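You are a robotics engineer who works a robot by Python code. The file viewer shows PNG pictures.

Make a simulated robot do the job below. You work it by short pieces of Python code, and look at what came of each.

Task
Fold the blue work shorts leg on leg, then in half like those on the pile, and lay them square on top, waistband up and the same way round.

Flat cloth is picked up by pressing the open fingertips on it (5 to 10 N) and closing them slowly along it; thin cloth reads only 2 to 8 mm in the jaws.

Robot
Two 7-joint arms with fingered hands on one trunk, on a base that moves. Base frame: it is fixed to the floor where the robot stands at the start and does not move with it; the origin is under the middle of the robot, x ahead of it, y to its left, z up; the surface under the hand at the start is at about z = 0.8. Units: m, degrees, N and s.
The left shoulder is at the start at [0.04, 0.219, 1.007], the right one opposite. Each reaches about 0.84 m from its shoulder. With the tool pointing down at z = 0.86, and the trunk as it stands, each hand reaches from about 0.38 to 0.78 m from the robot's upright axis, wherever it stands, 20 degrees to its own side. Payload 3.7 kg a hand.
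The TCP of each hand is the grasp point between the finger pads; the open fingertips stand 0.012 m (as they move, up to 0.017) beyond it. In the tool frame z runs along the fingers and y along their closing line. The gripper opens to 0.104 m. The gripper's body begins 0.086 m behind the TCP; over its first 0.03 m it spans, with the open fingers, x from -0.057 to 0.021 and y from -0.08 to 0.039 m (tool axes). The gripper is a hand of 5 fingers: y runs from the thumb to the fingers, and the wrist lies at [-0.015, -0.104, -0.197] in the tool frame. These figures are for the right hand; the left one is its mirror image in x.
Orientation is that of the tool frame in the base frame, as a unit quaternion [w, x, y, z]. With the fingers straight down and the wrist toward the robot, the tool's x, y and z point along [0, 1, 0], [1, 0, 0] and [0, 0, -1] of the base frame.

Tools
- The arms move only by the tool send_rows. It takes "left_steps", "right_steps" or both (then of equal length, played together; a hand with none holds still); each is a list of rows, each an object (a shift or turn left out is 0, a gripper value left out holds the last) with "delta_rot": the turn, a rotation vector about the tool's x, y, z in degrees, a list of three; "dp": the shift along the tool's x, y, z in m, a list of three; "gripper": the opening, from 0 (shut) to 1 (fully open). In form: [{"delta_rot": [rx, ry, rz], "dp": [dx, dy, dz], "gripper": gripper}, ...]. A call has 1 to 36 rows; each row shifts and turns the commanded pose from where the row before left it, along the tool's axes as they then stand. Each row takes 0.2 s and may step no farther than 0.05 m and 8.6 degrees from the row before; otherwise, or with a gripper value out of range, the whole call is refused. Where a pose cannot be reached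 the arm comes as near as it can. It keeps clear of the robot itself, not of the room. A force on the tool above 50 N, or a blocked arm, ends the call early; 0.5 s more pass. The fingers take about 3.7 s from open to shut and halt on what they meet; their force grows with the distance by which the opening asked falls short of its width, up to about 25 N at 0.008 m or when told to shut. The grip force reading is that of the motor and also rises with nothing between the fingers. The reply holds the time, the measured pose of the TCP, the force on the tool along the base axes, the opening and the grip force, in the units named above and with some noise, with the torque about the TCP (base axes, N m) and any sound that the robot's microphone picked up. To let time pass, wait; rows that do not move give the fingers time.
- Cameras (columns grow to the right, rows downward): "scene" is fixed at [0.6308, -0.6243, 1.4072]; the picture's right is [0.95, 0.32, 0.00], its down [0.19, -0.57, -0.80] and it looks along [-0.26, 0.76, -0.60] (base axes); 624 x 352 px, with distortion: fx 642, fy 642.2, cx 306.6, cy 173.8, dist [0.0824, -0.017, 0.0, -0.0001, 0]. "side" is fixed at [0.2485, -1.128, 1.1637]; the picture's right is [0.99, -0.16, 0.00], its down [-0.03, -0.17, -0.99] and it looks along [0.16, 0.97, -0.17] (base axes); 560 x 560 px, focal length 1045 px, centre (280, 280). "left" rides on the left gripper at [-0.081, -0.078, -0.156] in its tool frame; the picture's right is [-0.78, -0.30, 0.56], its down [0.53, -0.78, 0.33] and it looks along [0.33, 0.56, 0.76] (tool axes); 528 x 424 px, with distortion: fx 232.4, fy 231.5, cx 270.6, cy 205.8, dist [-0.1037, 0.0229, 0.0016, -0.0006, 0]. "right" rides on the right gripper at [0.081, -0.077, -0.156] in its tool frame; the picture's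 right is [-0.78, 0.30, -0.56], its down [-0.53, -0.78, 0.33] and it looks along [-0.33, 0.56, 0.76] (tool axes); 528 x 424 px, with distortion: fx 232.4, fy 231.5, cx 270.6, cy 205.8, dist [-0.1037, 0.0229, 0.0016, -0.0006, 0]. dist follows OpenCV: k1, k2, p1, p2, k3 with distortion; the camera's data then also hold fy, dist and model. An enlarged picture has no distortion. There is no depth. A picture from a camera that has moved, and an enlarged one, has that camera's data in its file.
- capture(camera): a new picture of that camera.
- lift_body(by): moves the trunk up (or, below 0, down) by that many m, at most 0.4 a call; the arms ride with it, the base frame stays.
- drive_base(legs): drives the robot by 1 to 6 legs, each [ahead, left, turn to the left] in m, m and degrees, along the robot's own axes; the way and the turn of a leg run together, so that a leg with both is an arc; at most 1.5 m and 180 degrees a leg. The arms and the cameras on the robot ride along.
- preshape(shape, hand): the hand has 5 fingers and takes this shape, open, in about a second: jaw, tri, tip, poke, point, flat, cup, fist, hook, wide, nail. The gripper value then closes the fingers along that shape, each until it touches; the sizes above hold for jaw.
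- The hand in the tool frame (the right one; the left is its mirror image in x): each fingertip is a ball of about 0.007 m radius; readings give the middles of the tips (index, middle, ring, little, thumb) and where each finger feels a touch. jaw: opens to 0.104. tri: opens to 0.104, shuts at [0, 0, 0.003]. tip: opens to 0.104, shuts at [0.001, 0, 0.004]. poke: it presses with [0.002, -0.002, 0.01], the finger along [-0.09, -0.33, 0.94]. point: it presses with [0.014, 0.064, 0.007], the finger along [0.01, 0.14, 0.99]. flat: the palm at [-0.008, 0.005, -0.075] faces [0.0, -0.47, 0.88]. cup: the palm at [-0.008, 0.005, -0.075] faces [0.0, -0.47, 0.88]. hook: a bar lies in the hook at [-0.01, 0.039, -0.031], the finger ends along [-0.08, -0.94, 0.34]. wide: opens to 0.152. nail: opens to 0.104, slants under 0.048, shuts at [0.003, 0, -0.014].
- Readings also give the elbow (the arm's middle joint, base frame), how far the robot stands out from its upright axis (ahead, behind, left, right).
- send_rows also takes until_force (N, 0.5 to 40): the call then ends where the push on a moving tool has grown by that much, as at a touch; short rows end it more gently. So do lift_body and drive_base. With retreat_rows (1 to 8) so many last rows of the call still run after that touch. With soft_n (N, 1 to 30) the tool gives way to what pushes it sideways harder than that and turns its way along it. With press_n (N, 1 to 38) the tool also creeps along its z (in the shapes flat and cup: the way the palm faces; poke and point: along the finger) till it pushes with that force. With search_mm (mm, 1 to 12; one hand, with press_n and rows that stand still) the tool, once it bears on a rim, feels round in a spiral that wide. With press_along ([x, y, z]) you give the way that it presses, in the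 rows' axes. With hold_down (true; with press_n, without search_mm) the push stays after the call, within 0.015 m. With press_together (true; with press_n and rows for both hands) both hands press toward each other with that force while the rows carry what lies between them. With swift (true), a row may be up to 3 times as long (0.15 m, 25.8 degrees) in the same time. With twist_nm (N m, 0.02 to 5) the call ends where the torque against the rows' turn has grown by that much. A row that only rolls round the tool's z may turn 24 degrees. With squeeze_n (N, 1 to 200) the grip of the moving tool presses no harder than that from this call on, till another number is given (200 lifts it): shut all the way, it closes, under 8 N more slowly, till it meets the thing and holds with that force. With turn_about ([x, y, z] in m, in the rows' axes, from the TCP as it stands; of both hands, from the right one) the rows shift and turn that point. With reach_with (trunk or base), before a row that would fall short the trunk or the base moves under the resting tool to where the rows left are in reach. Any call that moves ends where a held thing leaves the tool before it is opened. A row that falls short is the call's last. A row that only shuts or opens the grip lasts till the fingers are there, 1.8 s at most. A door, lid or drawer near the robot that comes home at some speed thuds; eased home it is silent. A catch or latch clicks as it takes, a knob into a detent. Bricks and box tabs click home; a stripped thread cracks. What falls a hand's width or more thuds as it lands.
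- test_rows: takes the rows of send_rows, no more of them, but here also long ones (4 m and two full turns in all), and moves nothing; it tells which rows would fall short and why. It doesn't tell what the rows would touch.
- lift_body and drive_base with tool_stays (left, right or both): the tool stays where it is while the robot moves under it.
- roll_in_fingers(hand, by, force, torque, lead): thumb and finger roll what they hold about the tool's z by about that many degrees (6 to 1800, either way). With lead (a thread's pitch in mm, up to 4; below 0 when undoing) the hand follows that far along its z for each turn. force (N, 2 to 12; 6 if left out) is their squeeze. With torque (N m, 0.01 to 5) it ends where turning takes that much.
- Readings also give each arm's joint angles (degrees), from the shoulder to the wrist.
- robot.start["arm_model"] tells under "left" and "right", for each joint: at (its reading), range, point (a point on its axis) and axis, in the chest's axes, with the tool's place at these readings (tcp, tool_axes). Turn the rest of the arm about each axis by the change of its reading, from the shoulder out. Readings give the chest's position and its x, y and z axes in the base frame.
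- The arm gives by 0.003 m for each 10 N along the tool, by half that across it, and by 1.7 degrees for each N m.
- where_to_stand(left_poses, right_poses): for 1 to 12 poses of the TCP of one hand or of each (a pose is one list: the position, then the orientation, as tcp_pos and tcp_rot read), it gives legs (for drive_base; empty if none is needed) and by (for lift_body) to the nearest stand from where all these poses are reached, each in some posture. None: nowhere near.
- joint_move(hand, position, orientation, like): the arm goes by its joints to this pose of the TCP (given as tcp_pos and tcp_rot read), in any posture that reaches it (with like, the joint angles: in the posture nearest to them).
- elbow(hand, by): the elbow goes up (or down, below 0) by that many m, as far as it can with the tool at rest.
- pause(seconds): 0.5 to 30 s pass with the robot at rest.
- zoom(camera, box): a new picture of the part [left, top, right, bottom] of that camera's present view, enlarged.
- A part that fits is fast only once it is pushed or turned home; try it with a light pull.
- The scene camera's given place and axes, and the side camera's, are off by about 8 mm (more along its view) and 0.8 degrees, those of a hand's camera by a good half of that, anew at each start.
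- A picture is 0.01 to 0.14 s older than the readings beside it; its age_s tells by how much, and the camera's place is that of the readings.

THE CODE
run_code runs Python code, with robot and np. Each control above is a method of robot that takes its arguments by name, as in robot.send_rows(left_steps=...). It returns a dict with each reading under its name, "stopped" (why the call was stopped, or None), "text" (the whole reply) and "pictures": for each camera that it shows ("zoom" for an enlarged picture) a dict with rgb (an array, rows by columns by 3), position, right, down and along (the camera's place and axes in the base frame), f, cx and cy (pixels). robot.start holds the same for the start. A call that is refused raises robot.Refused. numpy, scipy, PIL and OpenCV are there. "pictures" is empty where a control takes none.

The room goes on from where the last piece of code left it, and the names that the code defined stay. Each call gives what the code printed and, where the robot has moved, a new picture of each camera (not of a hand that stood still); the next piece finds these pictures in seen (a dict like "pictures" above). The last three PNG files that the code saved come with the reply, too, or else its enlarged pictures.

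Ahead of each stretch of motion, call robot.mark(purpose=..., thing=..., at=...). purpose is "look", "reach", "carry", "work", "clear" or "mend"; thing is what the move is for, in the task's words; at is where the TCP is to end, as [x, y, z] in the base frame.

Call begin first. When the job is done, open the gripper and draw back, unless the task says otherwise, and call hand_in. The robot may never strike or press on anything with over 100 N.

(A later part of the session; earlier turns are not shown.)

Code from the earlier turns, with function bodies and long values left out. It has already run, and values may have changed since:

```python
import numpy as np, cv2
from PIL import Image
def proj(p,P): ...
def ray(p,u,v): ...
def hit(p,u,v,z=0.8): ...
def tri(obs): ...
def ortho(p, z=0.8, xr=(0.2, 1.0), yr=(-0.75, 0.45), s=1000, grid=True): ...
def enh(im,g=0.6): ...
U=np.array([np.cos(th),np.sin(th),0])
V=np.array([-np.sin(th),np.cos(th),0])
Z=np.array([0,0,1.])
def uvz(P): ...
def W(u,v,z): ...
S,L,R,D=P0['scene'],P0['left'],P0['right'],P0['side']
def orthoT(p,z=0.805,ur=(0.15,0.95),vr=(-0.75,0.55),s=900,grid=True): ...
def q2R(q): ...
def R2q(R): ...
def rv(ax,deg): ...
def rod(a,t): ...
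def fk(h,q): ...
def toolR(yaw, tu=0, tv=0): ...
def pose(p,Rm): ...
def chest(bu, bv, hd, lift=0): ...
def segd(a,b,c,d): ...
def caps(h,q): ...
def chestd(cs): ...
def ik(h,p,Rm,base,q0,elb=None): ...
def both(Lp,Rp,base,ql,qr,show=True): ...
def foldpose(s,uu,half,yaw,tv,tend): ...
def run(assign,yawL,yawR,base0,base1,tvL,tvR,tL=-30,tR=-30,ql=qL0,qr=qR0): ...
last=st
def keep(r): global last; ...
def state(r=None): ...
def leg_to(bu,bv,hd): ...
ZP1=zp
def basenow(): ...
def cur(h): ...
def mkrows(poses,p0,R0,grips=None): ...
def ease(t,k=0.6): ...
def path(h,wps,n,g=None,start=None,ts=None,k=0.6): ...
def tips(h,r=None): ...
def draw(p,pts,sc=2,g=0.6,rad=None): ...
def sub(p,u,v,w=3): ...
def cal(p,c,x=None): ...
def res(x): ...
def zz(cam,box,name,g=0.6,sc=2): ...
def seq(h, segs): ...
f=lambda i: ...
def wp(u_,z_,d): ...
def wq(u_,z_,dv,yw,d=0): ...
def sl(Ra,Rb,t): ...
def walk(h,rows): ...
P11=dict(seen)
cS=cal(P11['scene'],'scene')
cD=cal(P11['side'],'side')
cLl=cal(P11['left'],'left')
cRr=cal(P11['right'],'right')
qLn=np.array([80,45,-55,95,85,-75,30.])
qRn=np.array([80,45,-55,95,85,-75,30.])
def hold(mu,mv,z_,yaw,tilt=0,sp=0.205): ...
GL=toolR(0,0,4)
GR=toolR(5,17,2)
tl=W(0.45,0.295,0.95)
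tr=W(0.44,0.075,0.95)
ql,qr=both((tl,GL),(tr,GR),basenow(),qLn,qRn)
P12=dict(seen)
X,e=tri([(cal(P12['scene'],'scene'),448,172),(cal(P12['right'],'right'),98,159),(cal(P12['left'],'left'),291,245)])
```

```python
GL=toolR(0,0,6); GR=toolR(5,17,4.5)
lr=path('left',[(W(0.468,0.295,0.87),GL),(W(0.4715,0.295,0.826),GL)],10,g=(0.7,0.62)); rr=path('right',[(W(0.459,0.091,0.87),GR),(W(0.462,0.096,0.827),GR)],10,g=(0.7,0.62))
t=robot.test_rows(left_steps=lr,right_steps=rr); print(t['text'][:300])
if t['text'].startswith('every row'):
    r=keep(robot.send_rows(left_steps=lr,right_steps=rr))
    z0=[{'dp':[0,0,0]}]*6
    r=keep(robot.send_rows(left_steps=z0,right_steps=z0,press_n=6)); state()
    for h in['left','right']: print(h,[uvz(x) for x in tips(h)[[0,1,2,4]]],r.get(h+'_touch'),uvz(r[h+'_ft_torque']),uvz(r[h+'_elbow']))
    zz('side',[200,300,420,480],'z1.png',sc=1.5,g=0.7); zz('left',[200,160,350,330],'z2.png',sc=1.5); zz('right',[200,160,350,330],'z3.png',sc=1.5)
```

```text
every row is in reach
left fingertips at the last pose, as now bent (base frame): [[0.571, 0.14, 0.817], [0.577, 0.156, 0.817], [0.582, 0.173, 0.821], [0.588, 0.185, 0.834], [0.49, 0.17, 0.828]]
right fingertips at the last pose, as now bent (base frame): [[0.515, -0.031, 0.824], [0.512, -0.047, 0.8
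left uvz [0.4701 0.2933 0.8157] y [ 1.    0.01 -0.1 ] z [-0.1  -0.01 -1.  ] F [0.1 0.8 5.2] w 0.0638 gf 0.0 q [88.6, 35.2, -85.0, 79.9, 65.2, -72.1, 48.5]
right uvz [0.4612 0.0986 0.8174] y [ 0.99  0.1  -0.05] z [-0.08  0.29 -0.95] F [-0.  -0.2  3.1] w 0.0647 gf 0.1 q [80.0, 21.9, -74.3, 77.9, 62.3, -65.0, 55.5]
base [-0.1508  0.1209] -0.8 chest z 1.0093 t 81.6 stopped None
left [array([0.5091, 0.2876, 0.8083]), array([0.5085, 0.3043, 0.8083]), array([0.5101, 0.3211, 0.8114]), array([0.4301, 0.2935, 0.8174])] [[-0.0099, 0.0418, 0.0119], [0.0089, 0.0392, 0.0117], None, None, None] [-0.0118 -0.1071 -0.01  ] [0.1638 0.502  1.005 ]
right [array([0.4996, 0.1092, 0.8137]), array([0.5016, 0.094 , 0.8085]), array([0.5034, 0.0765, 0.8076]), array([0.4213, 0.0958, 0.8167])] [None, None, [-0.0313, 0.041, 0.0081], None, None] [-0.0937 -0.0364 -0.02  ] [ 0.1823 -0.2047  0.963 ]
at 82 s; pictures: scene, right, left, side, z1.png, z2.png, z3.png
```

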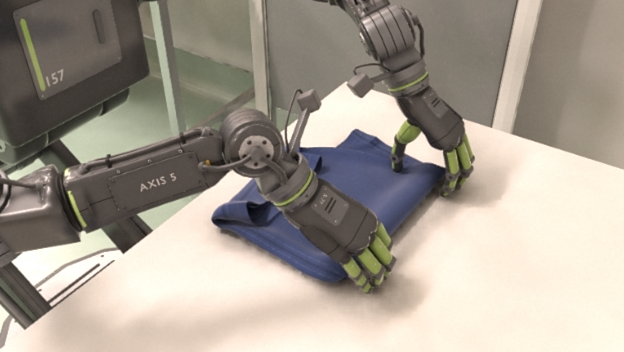

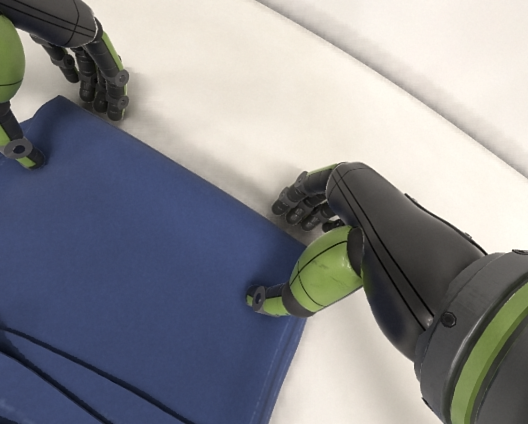

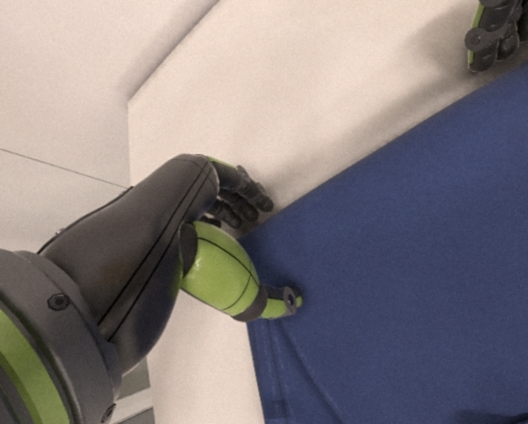

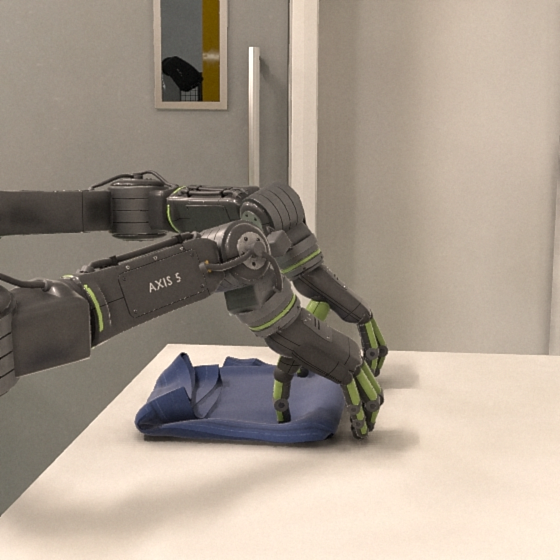

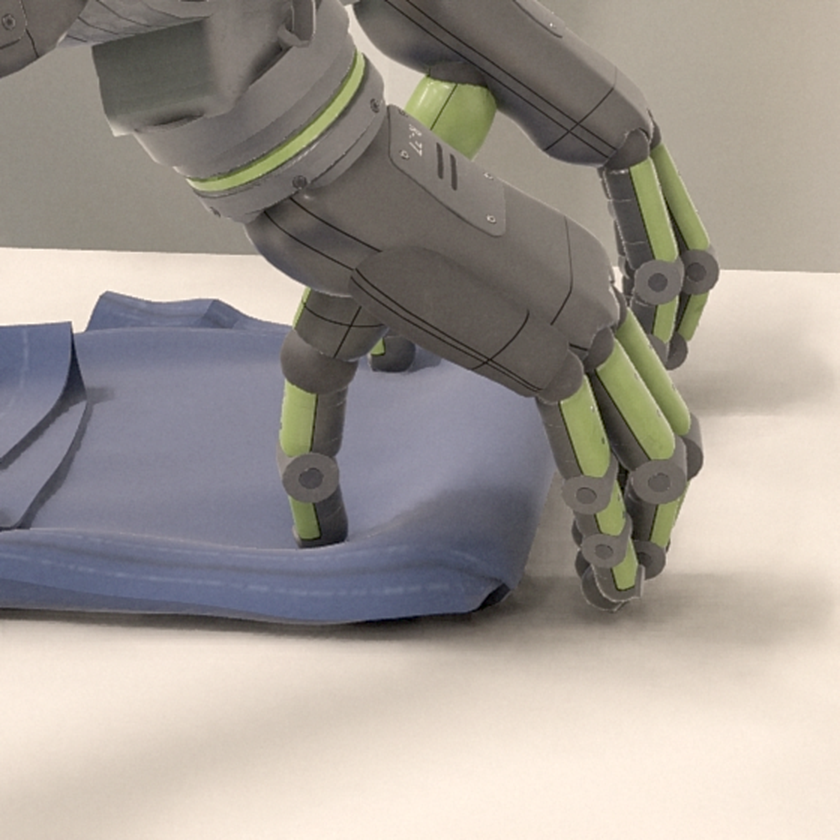

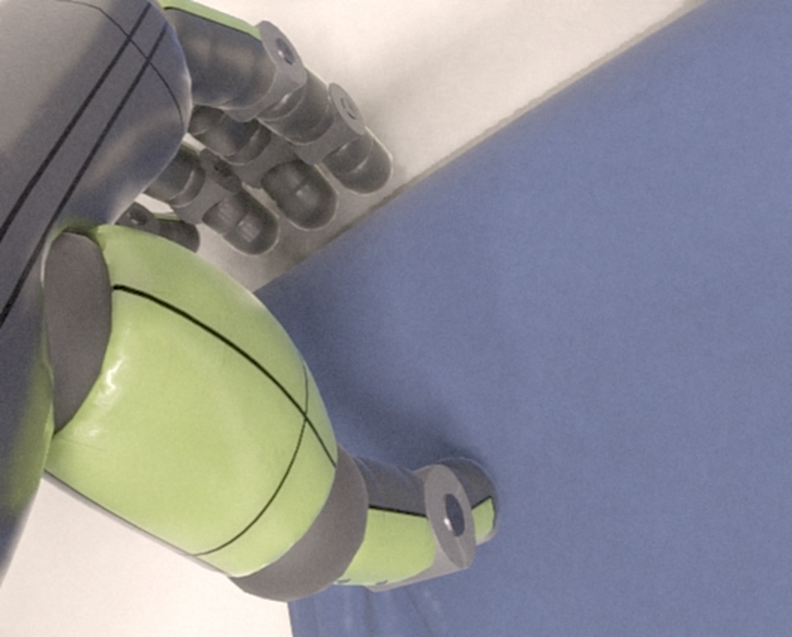

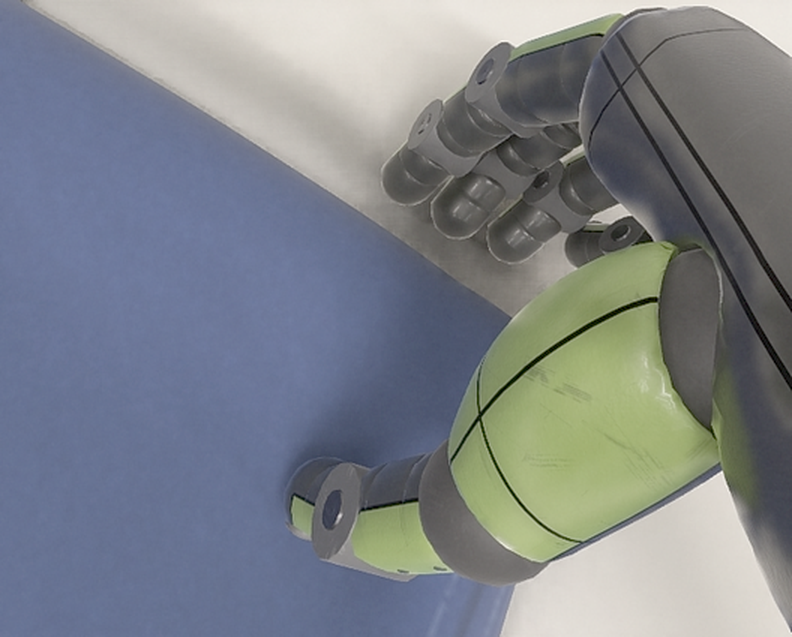

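```python
n=16
pl,Rl=cur('left'); pr,Rr=cur('right')
gs=list(np.linspace(0.62,0,n+1)[1:])+[0,0,0]
f=lambda i:min(i,n)/n
posesL=[(pl-U*0.021*f(i)-Z*0.002*f(i),rv(V,6*f(i))@Rl) for i in range(1,n+4)]
posesR=[(pr-U*0.021*f(i)-Z*0.001*f(i),rv(V,6*f(i))@Rr) for i in range(1,n+4)]
lr=mkrows(posesL,pl,Rl,gs); rr=mkrows(posesR,pr,Rr,gs)
r=keep(robot.send_rows(left_steps=lr,right_steps=rr,press_n=6)); state()
print(r['left_fingertips'],r['right_fingertips'],r.get('left_touch'),r.get('right_touch'))
zz('side',[180,300,400,480],'z1.png',sc=1.5,g=0.7); zz('left',[200,160,350,330],'z2.png',sc=1.5); zz('right',[200,160,350,330],'z3.png',sc=1.5);
```

```text
left uvz [0.4496 0.2922 0.8155] y [ 0.98  0.   -0.2 ] z [-0.2  -0.01 -0.98] F [ 2.  -0.4  5.6] w 0.0153 gf 24.6 q [88.9, 34.9, -84.1, 79.4, 70.0, -77.0, 46.6]
right uvz [0.4414 0.1003 0.8176] y [ 0.98  0.11 -0.14] z [-0.17  0.29 -0.94] F [2.  1.1 6.8] w 0.012 gf 24.5 q [80.4, 21.6, -73.4, 78.0, 66.7, -69.7, 55.0]
base [-0.1508  0.1209] -0.8 chest z 1.0093 t 85.6 stopped None
[[-0.0046, 0.0154, 0.0044], [0.0108, 0.0152, 0.0031], [0.0278, 0.0117, 0.001], [0.0437, 0.0122, -0.0122], [-0.0034, -0.0047, -0.0013]] [[0.005, 0.0158, 0.0041], [-0.012, 0.0138, 0.0034], [-0.0273, 0.0112, 0.0009], [-0.0437, 0.0123, -0.0126], [0.003, -0.004, -0.0003]] None [None, None, [-0.0309, 0.0083, 0.0091], None, None]
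at 86 s; pictures: scene, right, left, side, z1.png, z2.png, z3.png
```

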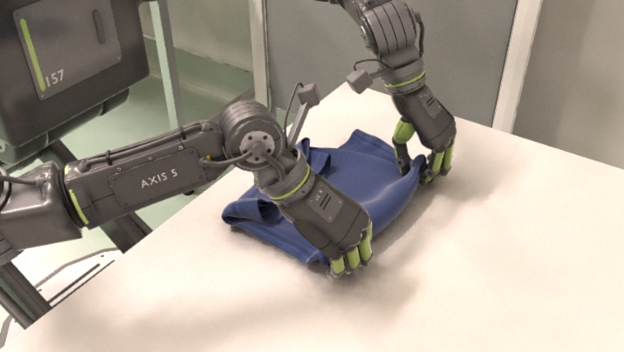

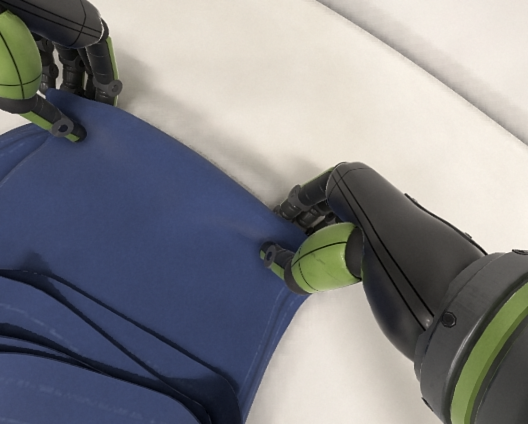

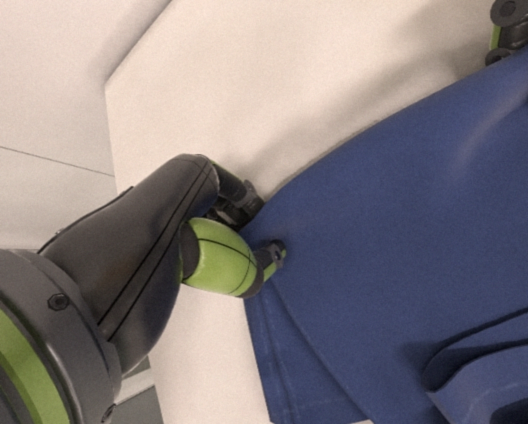

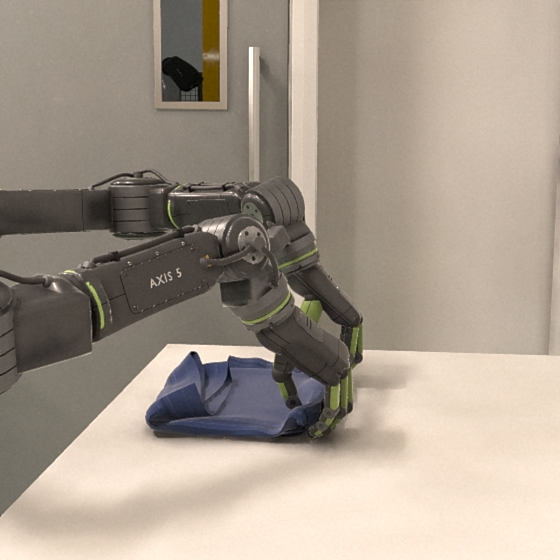

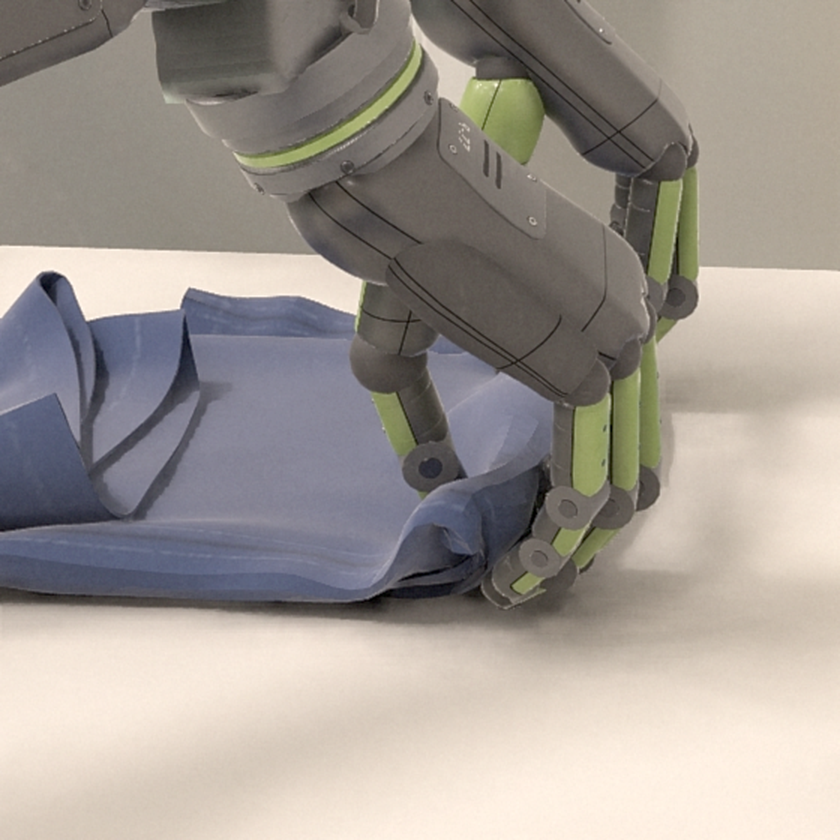

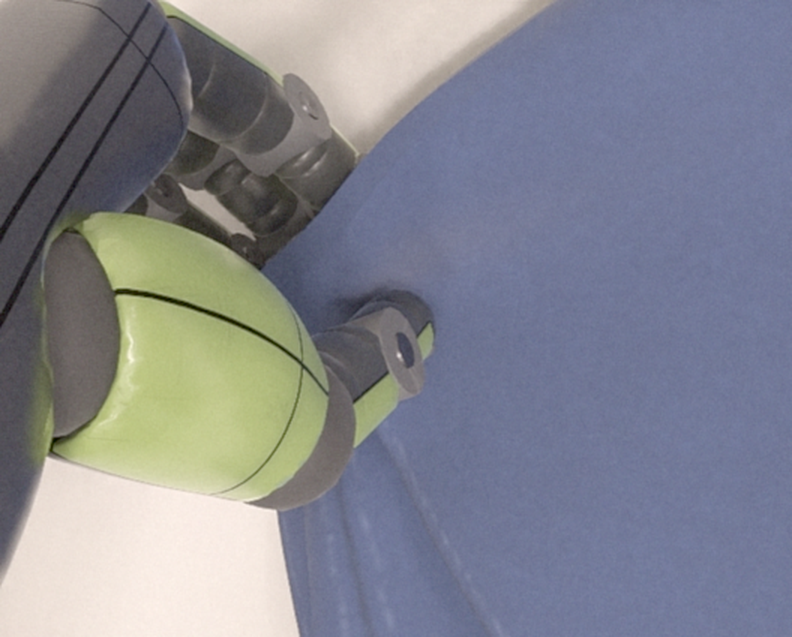

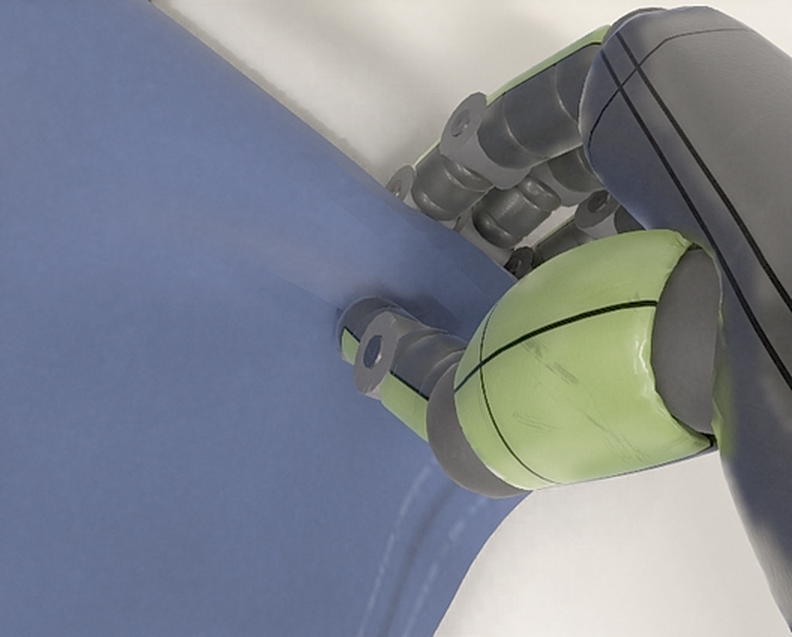

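```python
state()
robot.mark(purpose='carry',thing='blue work shorts',at=[float(a) for a in W(0.62,-0.60,0.865)])
r=keep(robot.lift_body(by=0.14)); state()
print(r['left_fingertips'],r['right_fingertips'])
zz('side',[130,200,410,480],'z1.png',sc=1.6,g=0.7); zz('scene',[200,40,500,300],'z2.png',sc=1.6);
```

```text
left uvz [0.4496 0.2922 0.8155] y [ 0.98  0.   -0.2 ] z [-0.2  -0.01 -0.98] F [ 2.  -0.4  5.6] w 0.0153 gf 24.6 q [88.9, 34.9, -84.1, 79.4, 70.0, -77.0, 46.6]
right uvz [0.4414 0.1003 0.8176] y [ 0.98  0.11 -0.14] z [-0.17  0.29 -0.94] F [2.  1.1 6.8] w 0.012 gf 24.5 q [80.4, 21.6, -73.4, 78.0, 66.7, -69.7, 55.0]
base [-0.1508  0.1209] -0.8 chest z 1.0093 t 85.6 stopped None
left uvz [0.4491 0.2938 0.9508] y [ 0.98  0.01 -0.21] z [-0.21 -0.   -0.98] F [ 0.1 -0.1 -1.6] w 0.0103 gf 25.0 q [88.6, 35.2, -84.3, 79.9, 69.9, -77.0, 46.8]
right uvz [0.4414 0.1    0.9526] y [ 0.98  0.11 -0.15] z [-0.18  0.29 -0.94] F [-0.5  0.9 -1.1] w 0.0095 gf 11.1 q [79.8, 21.7, -73.2, 78.3, 66.5, -69.9, 55.2]
base [-0.1508  0.1209] -0.8 chest z 1.1494 t 88.0 stopped None
[[-0.0065, 0.0153, 0.0043], [0.0113, 0.0138, 0.003], [0.0282, 0.0104, 0.0022], [0.0426, 0.0102, -0.0126], [-0.0044, -0.0047, 0.0003]] [[0.0058, 0.0143, 0.0051], [-0.0115, 0.0126, 0.0033], [-0.0281, 0.0071, 0.0011], [-0.0421, 0.0084, -0.0114], [0.0026, -0.0069, 0.0022]]
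at 89 s; pictures: scene, right, left, side, z1.png, z2.png
```

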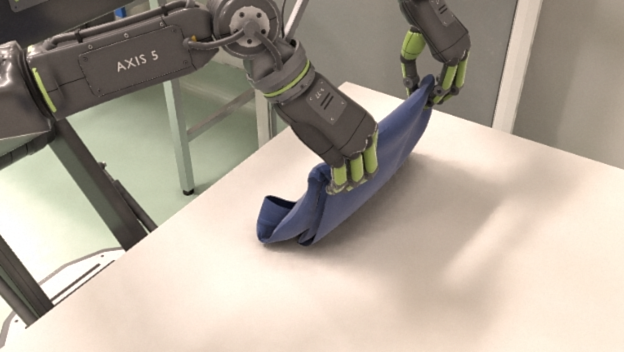

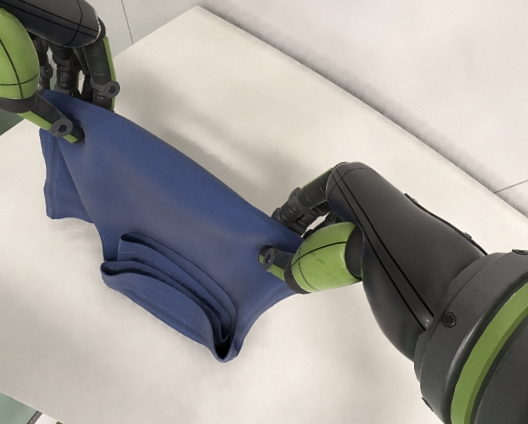

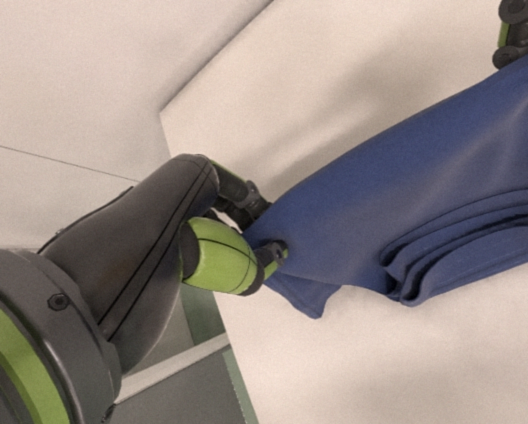

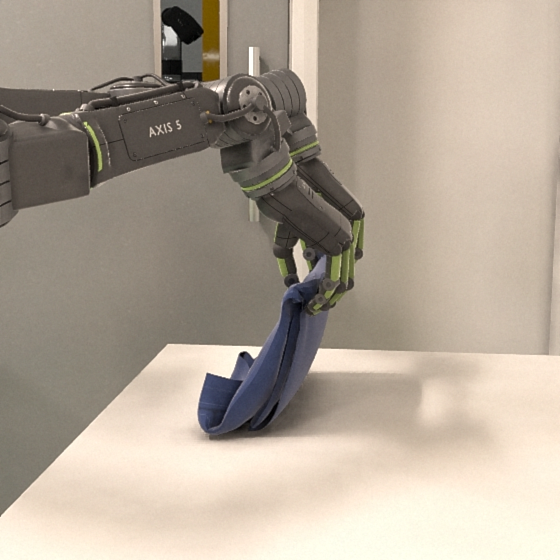

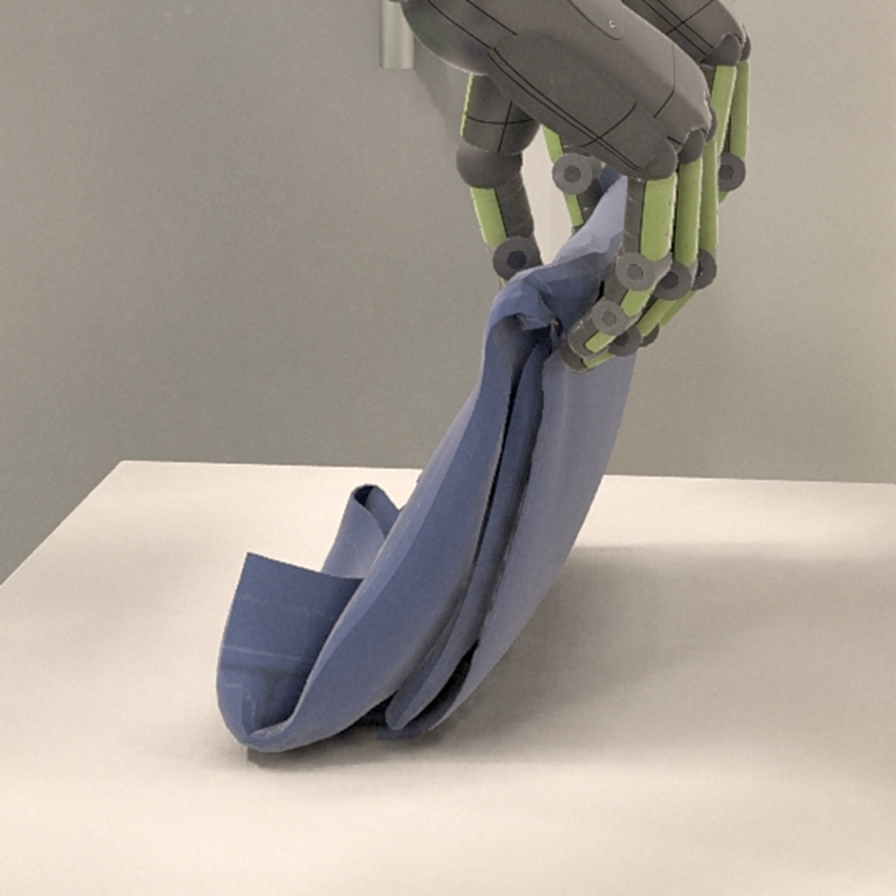

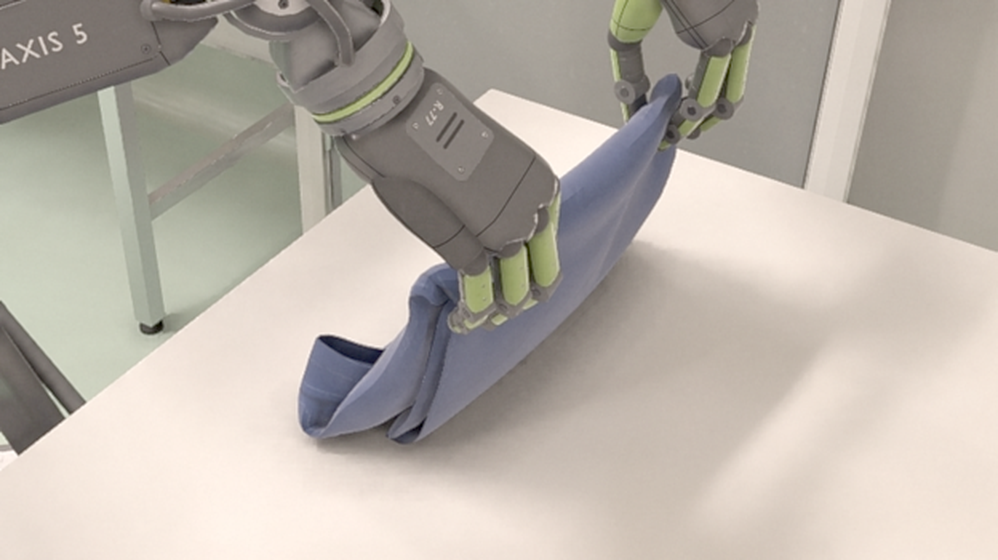

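```python
HL=cur('left'); HR=cur('right'); c0=(HL[0]+HR[0])/2
def hold(mu,mv,z_,yaw,tilt=0):
    Rz=rv(Z,yaw); T=rv(Rz@V,tilt)@Rz; c=W(mu,mv,z_)
    return (c+Rz@(HL[0]-c0),T@HL[1]),(c+Rz@(HR[0]-c0),T@HR[1])
ql=np.array(last['left_joint angles']); qr=np.array(last['right_joint angles'])
ql,qr=both(*hold(0.335,0.335,1.09,-56,-6),basenow(),ql,qr)
for (mv,z_,tilt,vb) in [(-0.31,1.09,-6,-0.23),(-0.38,1.0,0,-0.23),(-0.55,1.0,0,-0.40),(-0.60,0.865,12,-0.40)]:
    ql,qr=both(*hold(0.532,mv,z_,-89.2,tilt),(0.0,vb,-34,0.14),ql,qr)
ws=[hold(0.415,0.205,1.03,-8,-3),hold(0.375,0.26,1.08,-30,-6),hold(0.335,0.335,1.09,-56,-6)]
lr=path('left',[w[0] for w in ws],22,ts=[0,0.3,0.62,1]); rr=path('right',[w[1] for w in ws],22,ts=[0,0.3,0.62,1])
d=[np.linalg.norm(a[0]-b[0]) for a,b in zip(walk('left',lr),walk('right',rr))]; print('spacing',min(d),max(d))
t=robot.test_rows(left_steps=lr,right_steps=rr); print(t['text'][:600])
```

```text
L [100.  47. -78.  69. 105. -84. -30.] 0mm 0d ch0.13 R [129. -19. -99.  80.  98. -96. 148.] 0mm 0d ch-0.01 arms 0.03
L [103.  46. -83.  66. 109. -83. -33.] 0mm 0d ch0.13 R [ 128.  -21. -100.   76.   98.  -96.  146.] 0mm 0d ch-0.01 arms 0.03
L [ 95.  34. -85.  58. 102. -77. -32.] 0mm 0d ch0.11 R [ 114.   -8. -104.   90.   85.  -89.  152.] 0mm 0d ch0.03 arms 0.03
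L [ 94.  34. -84.  58. 102. -77. -32.] 0mm 0d ch0.11 R [ 113.   -8. -103.   90.   84.  -89.  152.] 0mm 0d ch0.03 arms 0.03
L [ 83.  11. -86.  27.  93. -76. -41.] 0mm 0d ch0.07 R [ 82.   7. -94.  93.  58. -87. 146.] 0mm 0d ch0.06 arms 0.03
spacing 0.19335472525481356 0.19440843571480013
every row is in reach
left fingertips at the last pose, as now bent (base frame): [[0.503, 0.245, 1.084], [0.52, 0.252, 1.086], [0.535, 0.26, 1.088], [0.549, 0.264, 1.101], [0.5, 0.263, 1.09]]
right fingertips at the last pose, as now bent (base frame): [[0.33, 0.196, 1.089], [0.315, 0.191, 1.086], [0.297, 0.188, 1.083], [0.282, 0.18, 1.091], [0.318, 0.214, 1.092]]
at 89 s; pictures: scene, side
```

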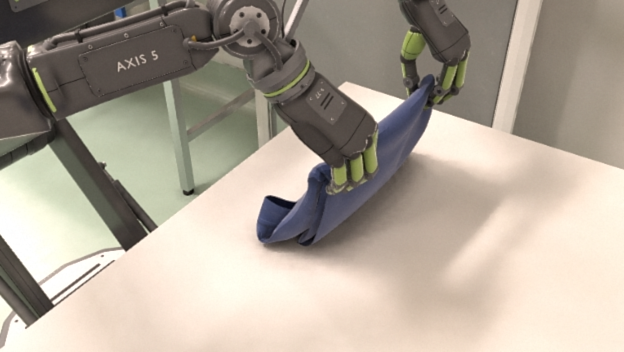

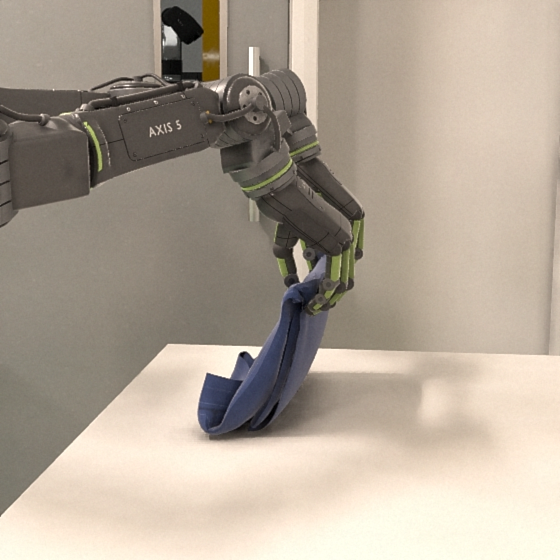

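```python
ws=[hold(0.418,0.203,1.03,-7,-3),hold(0.382,0.25,1.08,-29,-6),hold(0.345,0.315,1.09,-56,-6)]
lr=path('left',[w[0] for w in ws],22,ts=[0,0.3,0.62,1]); rr=path('right',[w[1] for w in ws],22,ts=[0,0.3,0.62,1])
t=robot.test_rows(left_steps=lr,right_steps=rr); print(t['text'][:100])
if t['text'].startswith('every row'):
    r=keep(robot.send_rows(left_steps=lr,right_steps=rr)); state()
    zz('side',[100,110,400,420],'z1.png',sc=1.6,g=0.7); zz('scene',[220,0,440,200],'z2.png',sc=1.6);
```

```text
every row is in reach
left fingertips at the last pose, as now bent (base frame): [[0.507, 0.222, 1.
left uvz [0.4274 0.3662 1.0895] y [ 0.56 -0.82 -0.1 ] z [-0.06  0.08 -0.99] F [-0.2 -0.1 -1.3] w 0.0065 gf 24.9 q [95.8, 42.5, -69.7, 66.9, 99.9, -86.9, -28.1]
right uvz [0.2619 0.2642 1.0925] y [ 0.64 -0.76 -0.05] z [ 0.2   0.23 -0.95] F [-0.1  0.5 -1.2] w 0.0069 gf 10.7 q [120.2, -14.3, -92.1, 83.3, 87.9, -104.1, 148.5]
base [-0.1508  0.1209] -0.8 chest z 1.1495 t 94.0 stopped None
at 96 s; pictures: scene, right, left, side, z1.png, z2.png
```

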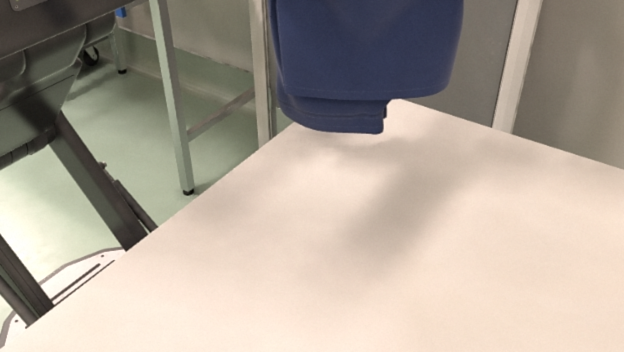

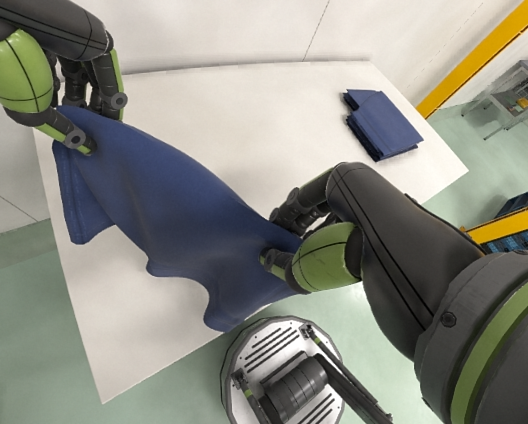

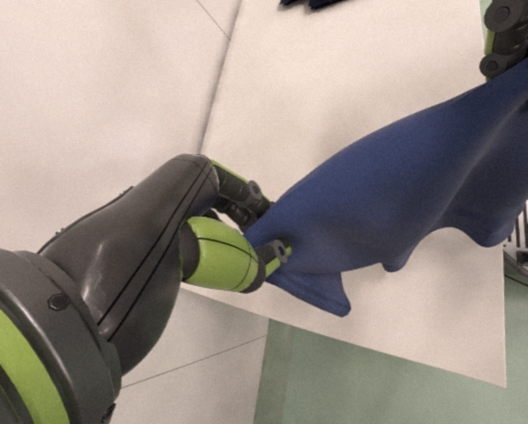

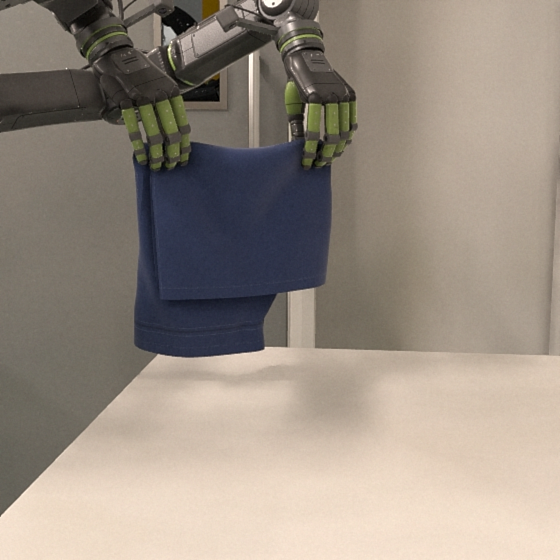

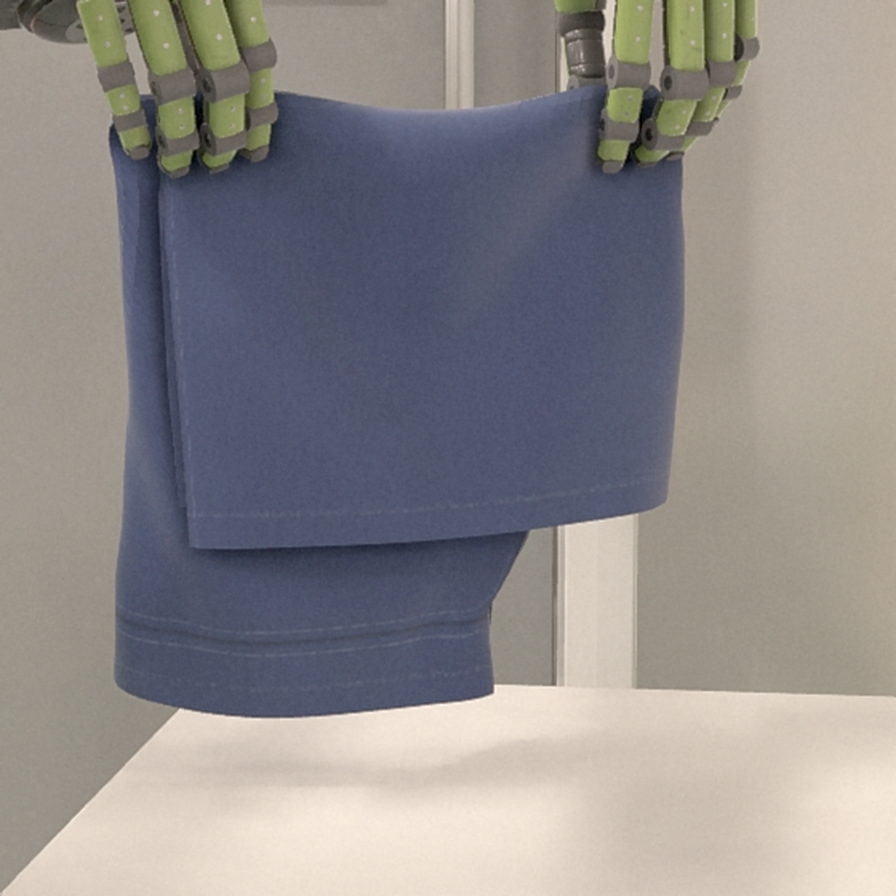

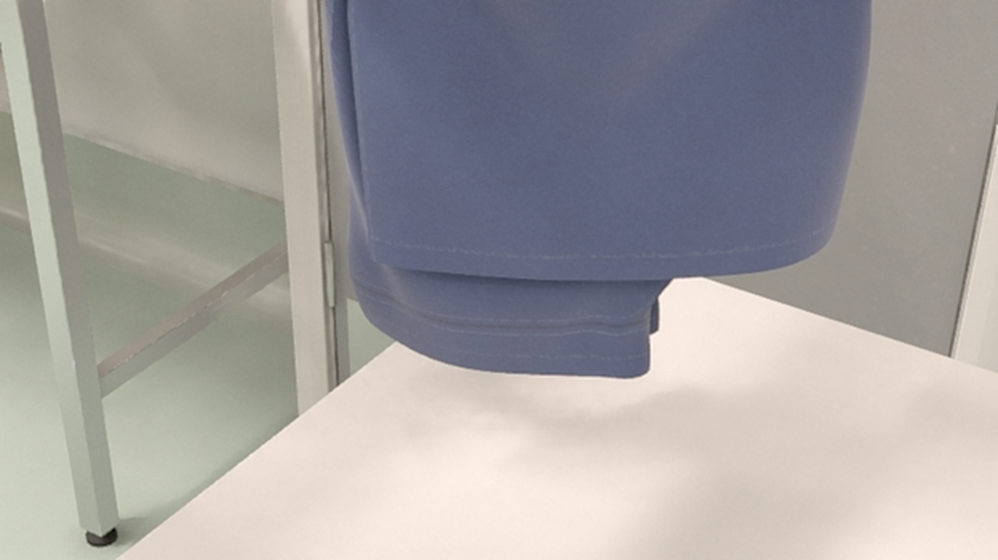

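```python
P13=dict(seen); cS=cal(P13['scene'],'scene'); cD=cal(P13['side'],'side'); cRr=cal(P13['right'],'right'); cLl=cal(P13['left'],'left')
ZP13=zz('right',[335,75,435,170],'z1.png',sc=1.6,g=0.5)
Image.fromarray(orthoT(cal(ZP13,'right'),z=0.833,ur=(0.3,0.75),vr=(-0.7,-0.25),s=1800)).save('z2.png')
for nm,o in {'hem in':[(cS,302,116),(cD,160,298)],'waist out':[(cS,383,132),(cD,265,349)],'hem out':[(cS,447,86),(cD,325,283)]}.items():
    X,e=tri(o); print(nm,uvz(X),np.round(e,4))
# plane through the two pinches
pl,_=cur('left'); pr,_=cur('right'); ax=(pl-pr); ax[2]=0; ax/=np.linalg.norm(ax); nrm=np.cross(ax,Z)
def onplane(p,u,v,off=0):
    d=ray(p,u,v); t=((pr+nrm*off-p['position'])@nrm)/(d@nrm); X=p['position']+t*d; return np.array([(X-pr)@ax,X[2]])
for nm,uv in {'top L':(300,141),'top R':(190,142),'top mid':(245,148),'corner in':(133,155),'corner out':(331,165),'waist in':(134,345),'waist mid':(190,357),'waist out':(265,349),'hem in':(160,298),'hem out':(325,283)}.items(): print(nm,onplane(cD,*uv))
```

```text
hem in [0.2687 0.2401 0.9103] [0.0224 0.0224]
waist out [0.3683 0.3521 0.8356] [0.0003 0.0003]
hem out [0.4456 0.4039 0.9188] [0.0007 0.0007]
top L [0.1804 1.1144]
top R [0.0271 1.1159]
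top mid [0.1018 1.1069]
corner in [-0.0472  1.1015]
corner out [0.2266 1.0818]
waist in [-0.0524  0.8643]
waist mid [0.022  0.8408]
waist out [0.1284 0.8403]
hem in [-0.0168  0.9214]
hem out [0.2183 0.9227]
at 97 s; pictures: z1.png, z2.png
```

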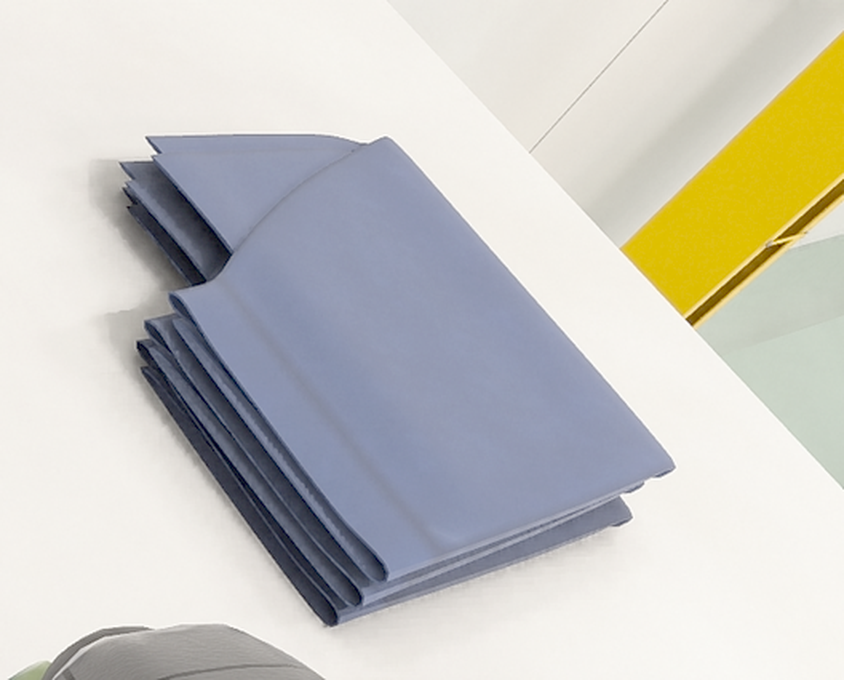

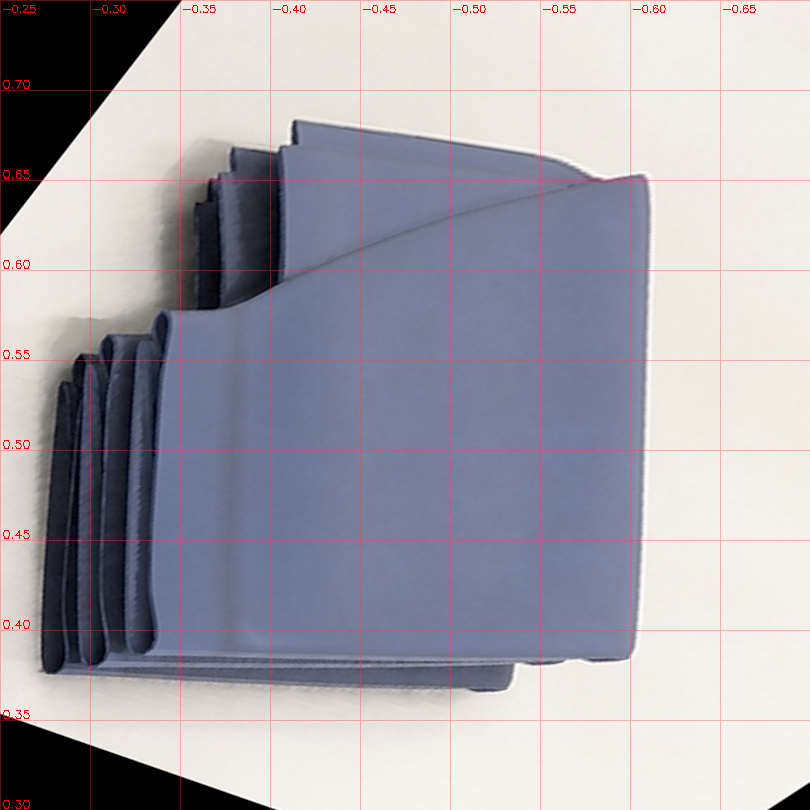

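```python
b=last['robot x, y, heading']; pl,_=cur('left'); pr,_=cur('right')
mid=(pl+pr)/2; ang=np.degrees(np.arctan2(uvz(pl-pr)[1],uvz(pl-pr)[0])); turn=-1.5-ang
rel=rv(Z,turn)@(mid-np.array([b[0],b[1],0])); tb=uvz(W(0.527,-0.285,0)-rel)
print(ang,turn,tb,b[2]+15.5+turn)
lg=leg_to(tb[0],tb[1],b[2]+15.5+turn); print(lg)
r=keep(robot.drive_base(legs=[lg])); state()
```

```text
31.659985832052254 -33.15998583205226 [ 0.006  -0.1767 -1.091 ] -33.959985832052254
[0.24184298184803468, -0.2405110611303172, -33.15998583205226]
left uvz [ 0.6344 -0.2784  1.0893] y [ 0.03 -0.99 -0.11] z [-0.01  0.11 -0.99] F [-0.3  0.  -1.3] w 0.0059 gf 25.0 q [95.9, 42.6, -69.7, 67.1, 99.7, -86.9, -28.1]
right uvz [ 0.4397 -0.2753  1.0921] y [ 0.13 -0.99 -0.05] z [ 0.29  0.09 -0.95] F [-0.1  0.2 -1.1] w 0.0063 gf 10.9 q [120.2, -14.3, -92.1, 83.3, 87.8, -104.0, 148.4]
base [ 0.0127 -0.1727] -33.2 chest z 1.1493 t 99.7 stopped None
at 100 s; pictures: scene, right, left, side
```

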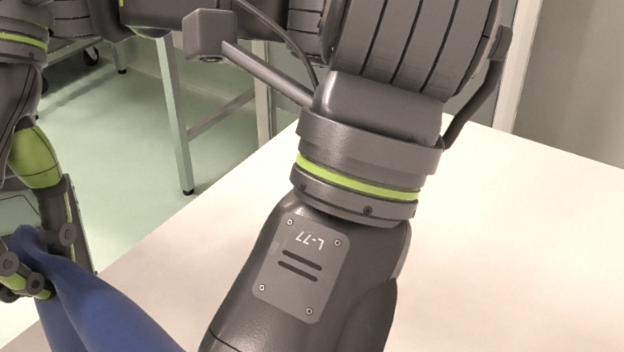

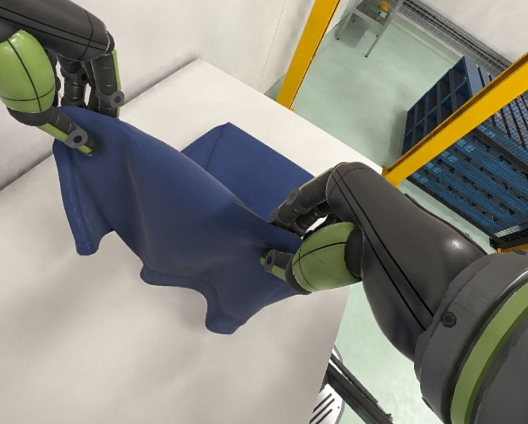

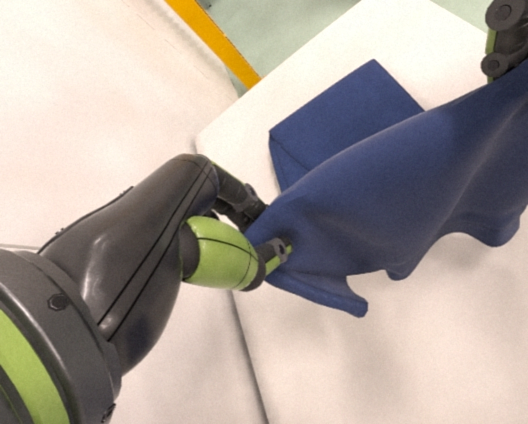

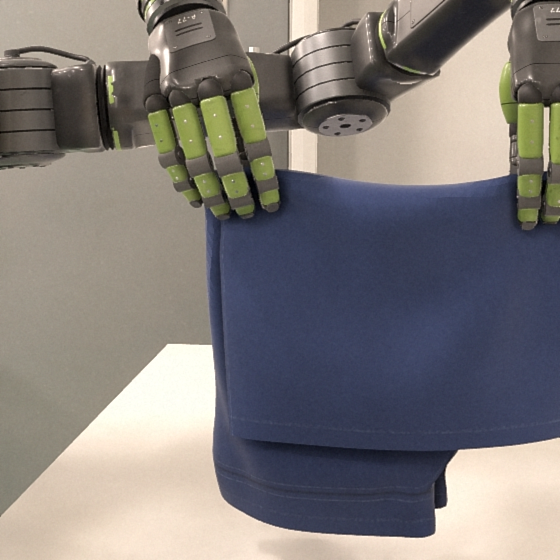

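```python
P14=dict(seen); cRr=cal(P14['right'],'right'); cLl=cal(P14['left'],'left'); c13=cal(ZP13,'right')
X,e=tri([(cRr,228,122.5),(cLl,269,130),(c13,387/1.6,137/1.6),(cal(ZP1,'right'),470,293.5)]); print('far fold',uvz(X),np.round(e,4))
X,e=tri([(cLl,374,59),(c13,675/1.6,468/1.6)]); print('near fold',uvz(X),np.round(e,4))
print(uvz(hit(cRr,228,122.5,0.833)),uvz(hit(cLl,269,130,0.833)),uvz(hit(cLl,374,59,0.833)))
ql=np.array(last['left_joint angles']); qr=np.array(last['right_joint angles'])
YW=-89.2
for (mv,z_,tilt,ub,vb,hd) in [(-0.378,0.992,4,0.013,-0.173,-33.2),(-0.378,0.992,4,0.013,-0.375,-33.2),(-0.378,0.992,4,0.025,-0.365,-33.2),(-0.585,0.862,14,0.013,-0.375,-33.2),(-0.585,0.862,14,0.025,-0.365,-33.2),(-0.60,0.88,20,0.025,-0.365,-33.2)]:
    ql,qr=both(*hold(0.527,mv,z_,YW,tilt),(ub,vb,hd,0.14),ql,qr)
ws=[hold(0.533,-0.293,1.056,YW,-2),hold(0.529,-0.335,1.02,YW,1),hold(0.527,-0.378,0.992,YW,4)]
lr=path('left',[w[0] for w in ws],12); rr=path('right',[w[1] for w in ws],12)
t=robot.test_rows(left_steps=lr,right_steps=rr); print(t['text'][:300])
```

```text
far fold [ 0.663  -0.6346  0.8204] [0.0038 0.0038 0.0009 0.0005]
near fold [ 0.385  -0.6125  0.8272] [0.0013 0.0013]
[ 0.6557 -0.6173  0.833 ] [ 0.6606 -0.6277  0.833 ] [ 0.3862 -0.6084  0.833 ]
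L [ 93.  21. -83.  46.  97. -80. -30.] 0mm 0d ch0.09 R [ 111.    6. -103.   99.   82.  -86.  151.] 0mm 0d ch0.05 arms 0.03
L [ 95.  57. -86.  80. 103. -81. -32.] 0mm 0d ch0.14 R [102. -21. -90.  86.  78. -99. 162.] 11mm 4d ch0.02 arms 0.04
L [ 96.  57. -88.  83. 103. -79. -29.] 0mm 0d ch0.14 R [ 103.  -21.  -90.   87.   78. -101.  163.] 5mm 2d ch0.02 arms 0.03
L [ 83.   8. -88.  27.  93. -76. -38.] 0mm 0d ch0.07 R [ 78.  13. -91.  99.  56. -88. 146.] 0mm 0d ch0.07 arms 0.03
L [ 83.   8. -86.  30.  90. -76. -35.] 0mm 0d ch0.07 R [ 76.  15. -89. 102.  55. -90. 145.] 0mm 0d ch0.07 arms 0.03
L [ 85.  -5. -85.   8.  88. -81. -43.] 5mm 2d ch0.05 R [ 77.  20. -86. 102.  60. -86. 141.] 0mm 0d ch0.08 arms 0.02
every row is in reach
left fingertips at the last pose, as now bent (base frame): [[0.491, -0.544, 0.982], [0.507, -0.544, 0.985], [0.523, -0.545, 0.988], [0.537, -0.553, 1.002], [0.492, -0.528, 0.991]]
right fingertips at the last pose, as now bent (base frame): [[0.32, -0.49, 0.988], [0.302, -0.48
at 104 s; pictures: scene, side
```

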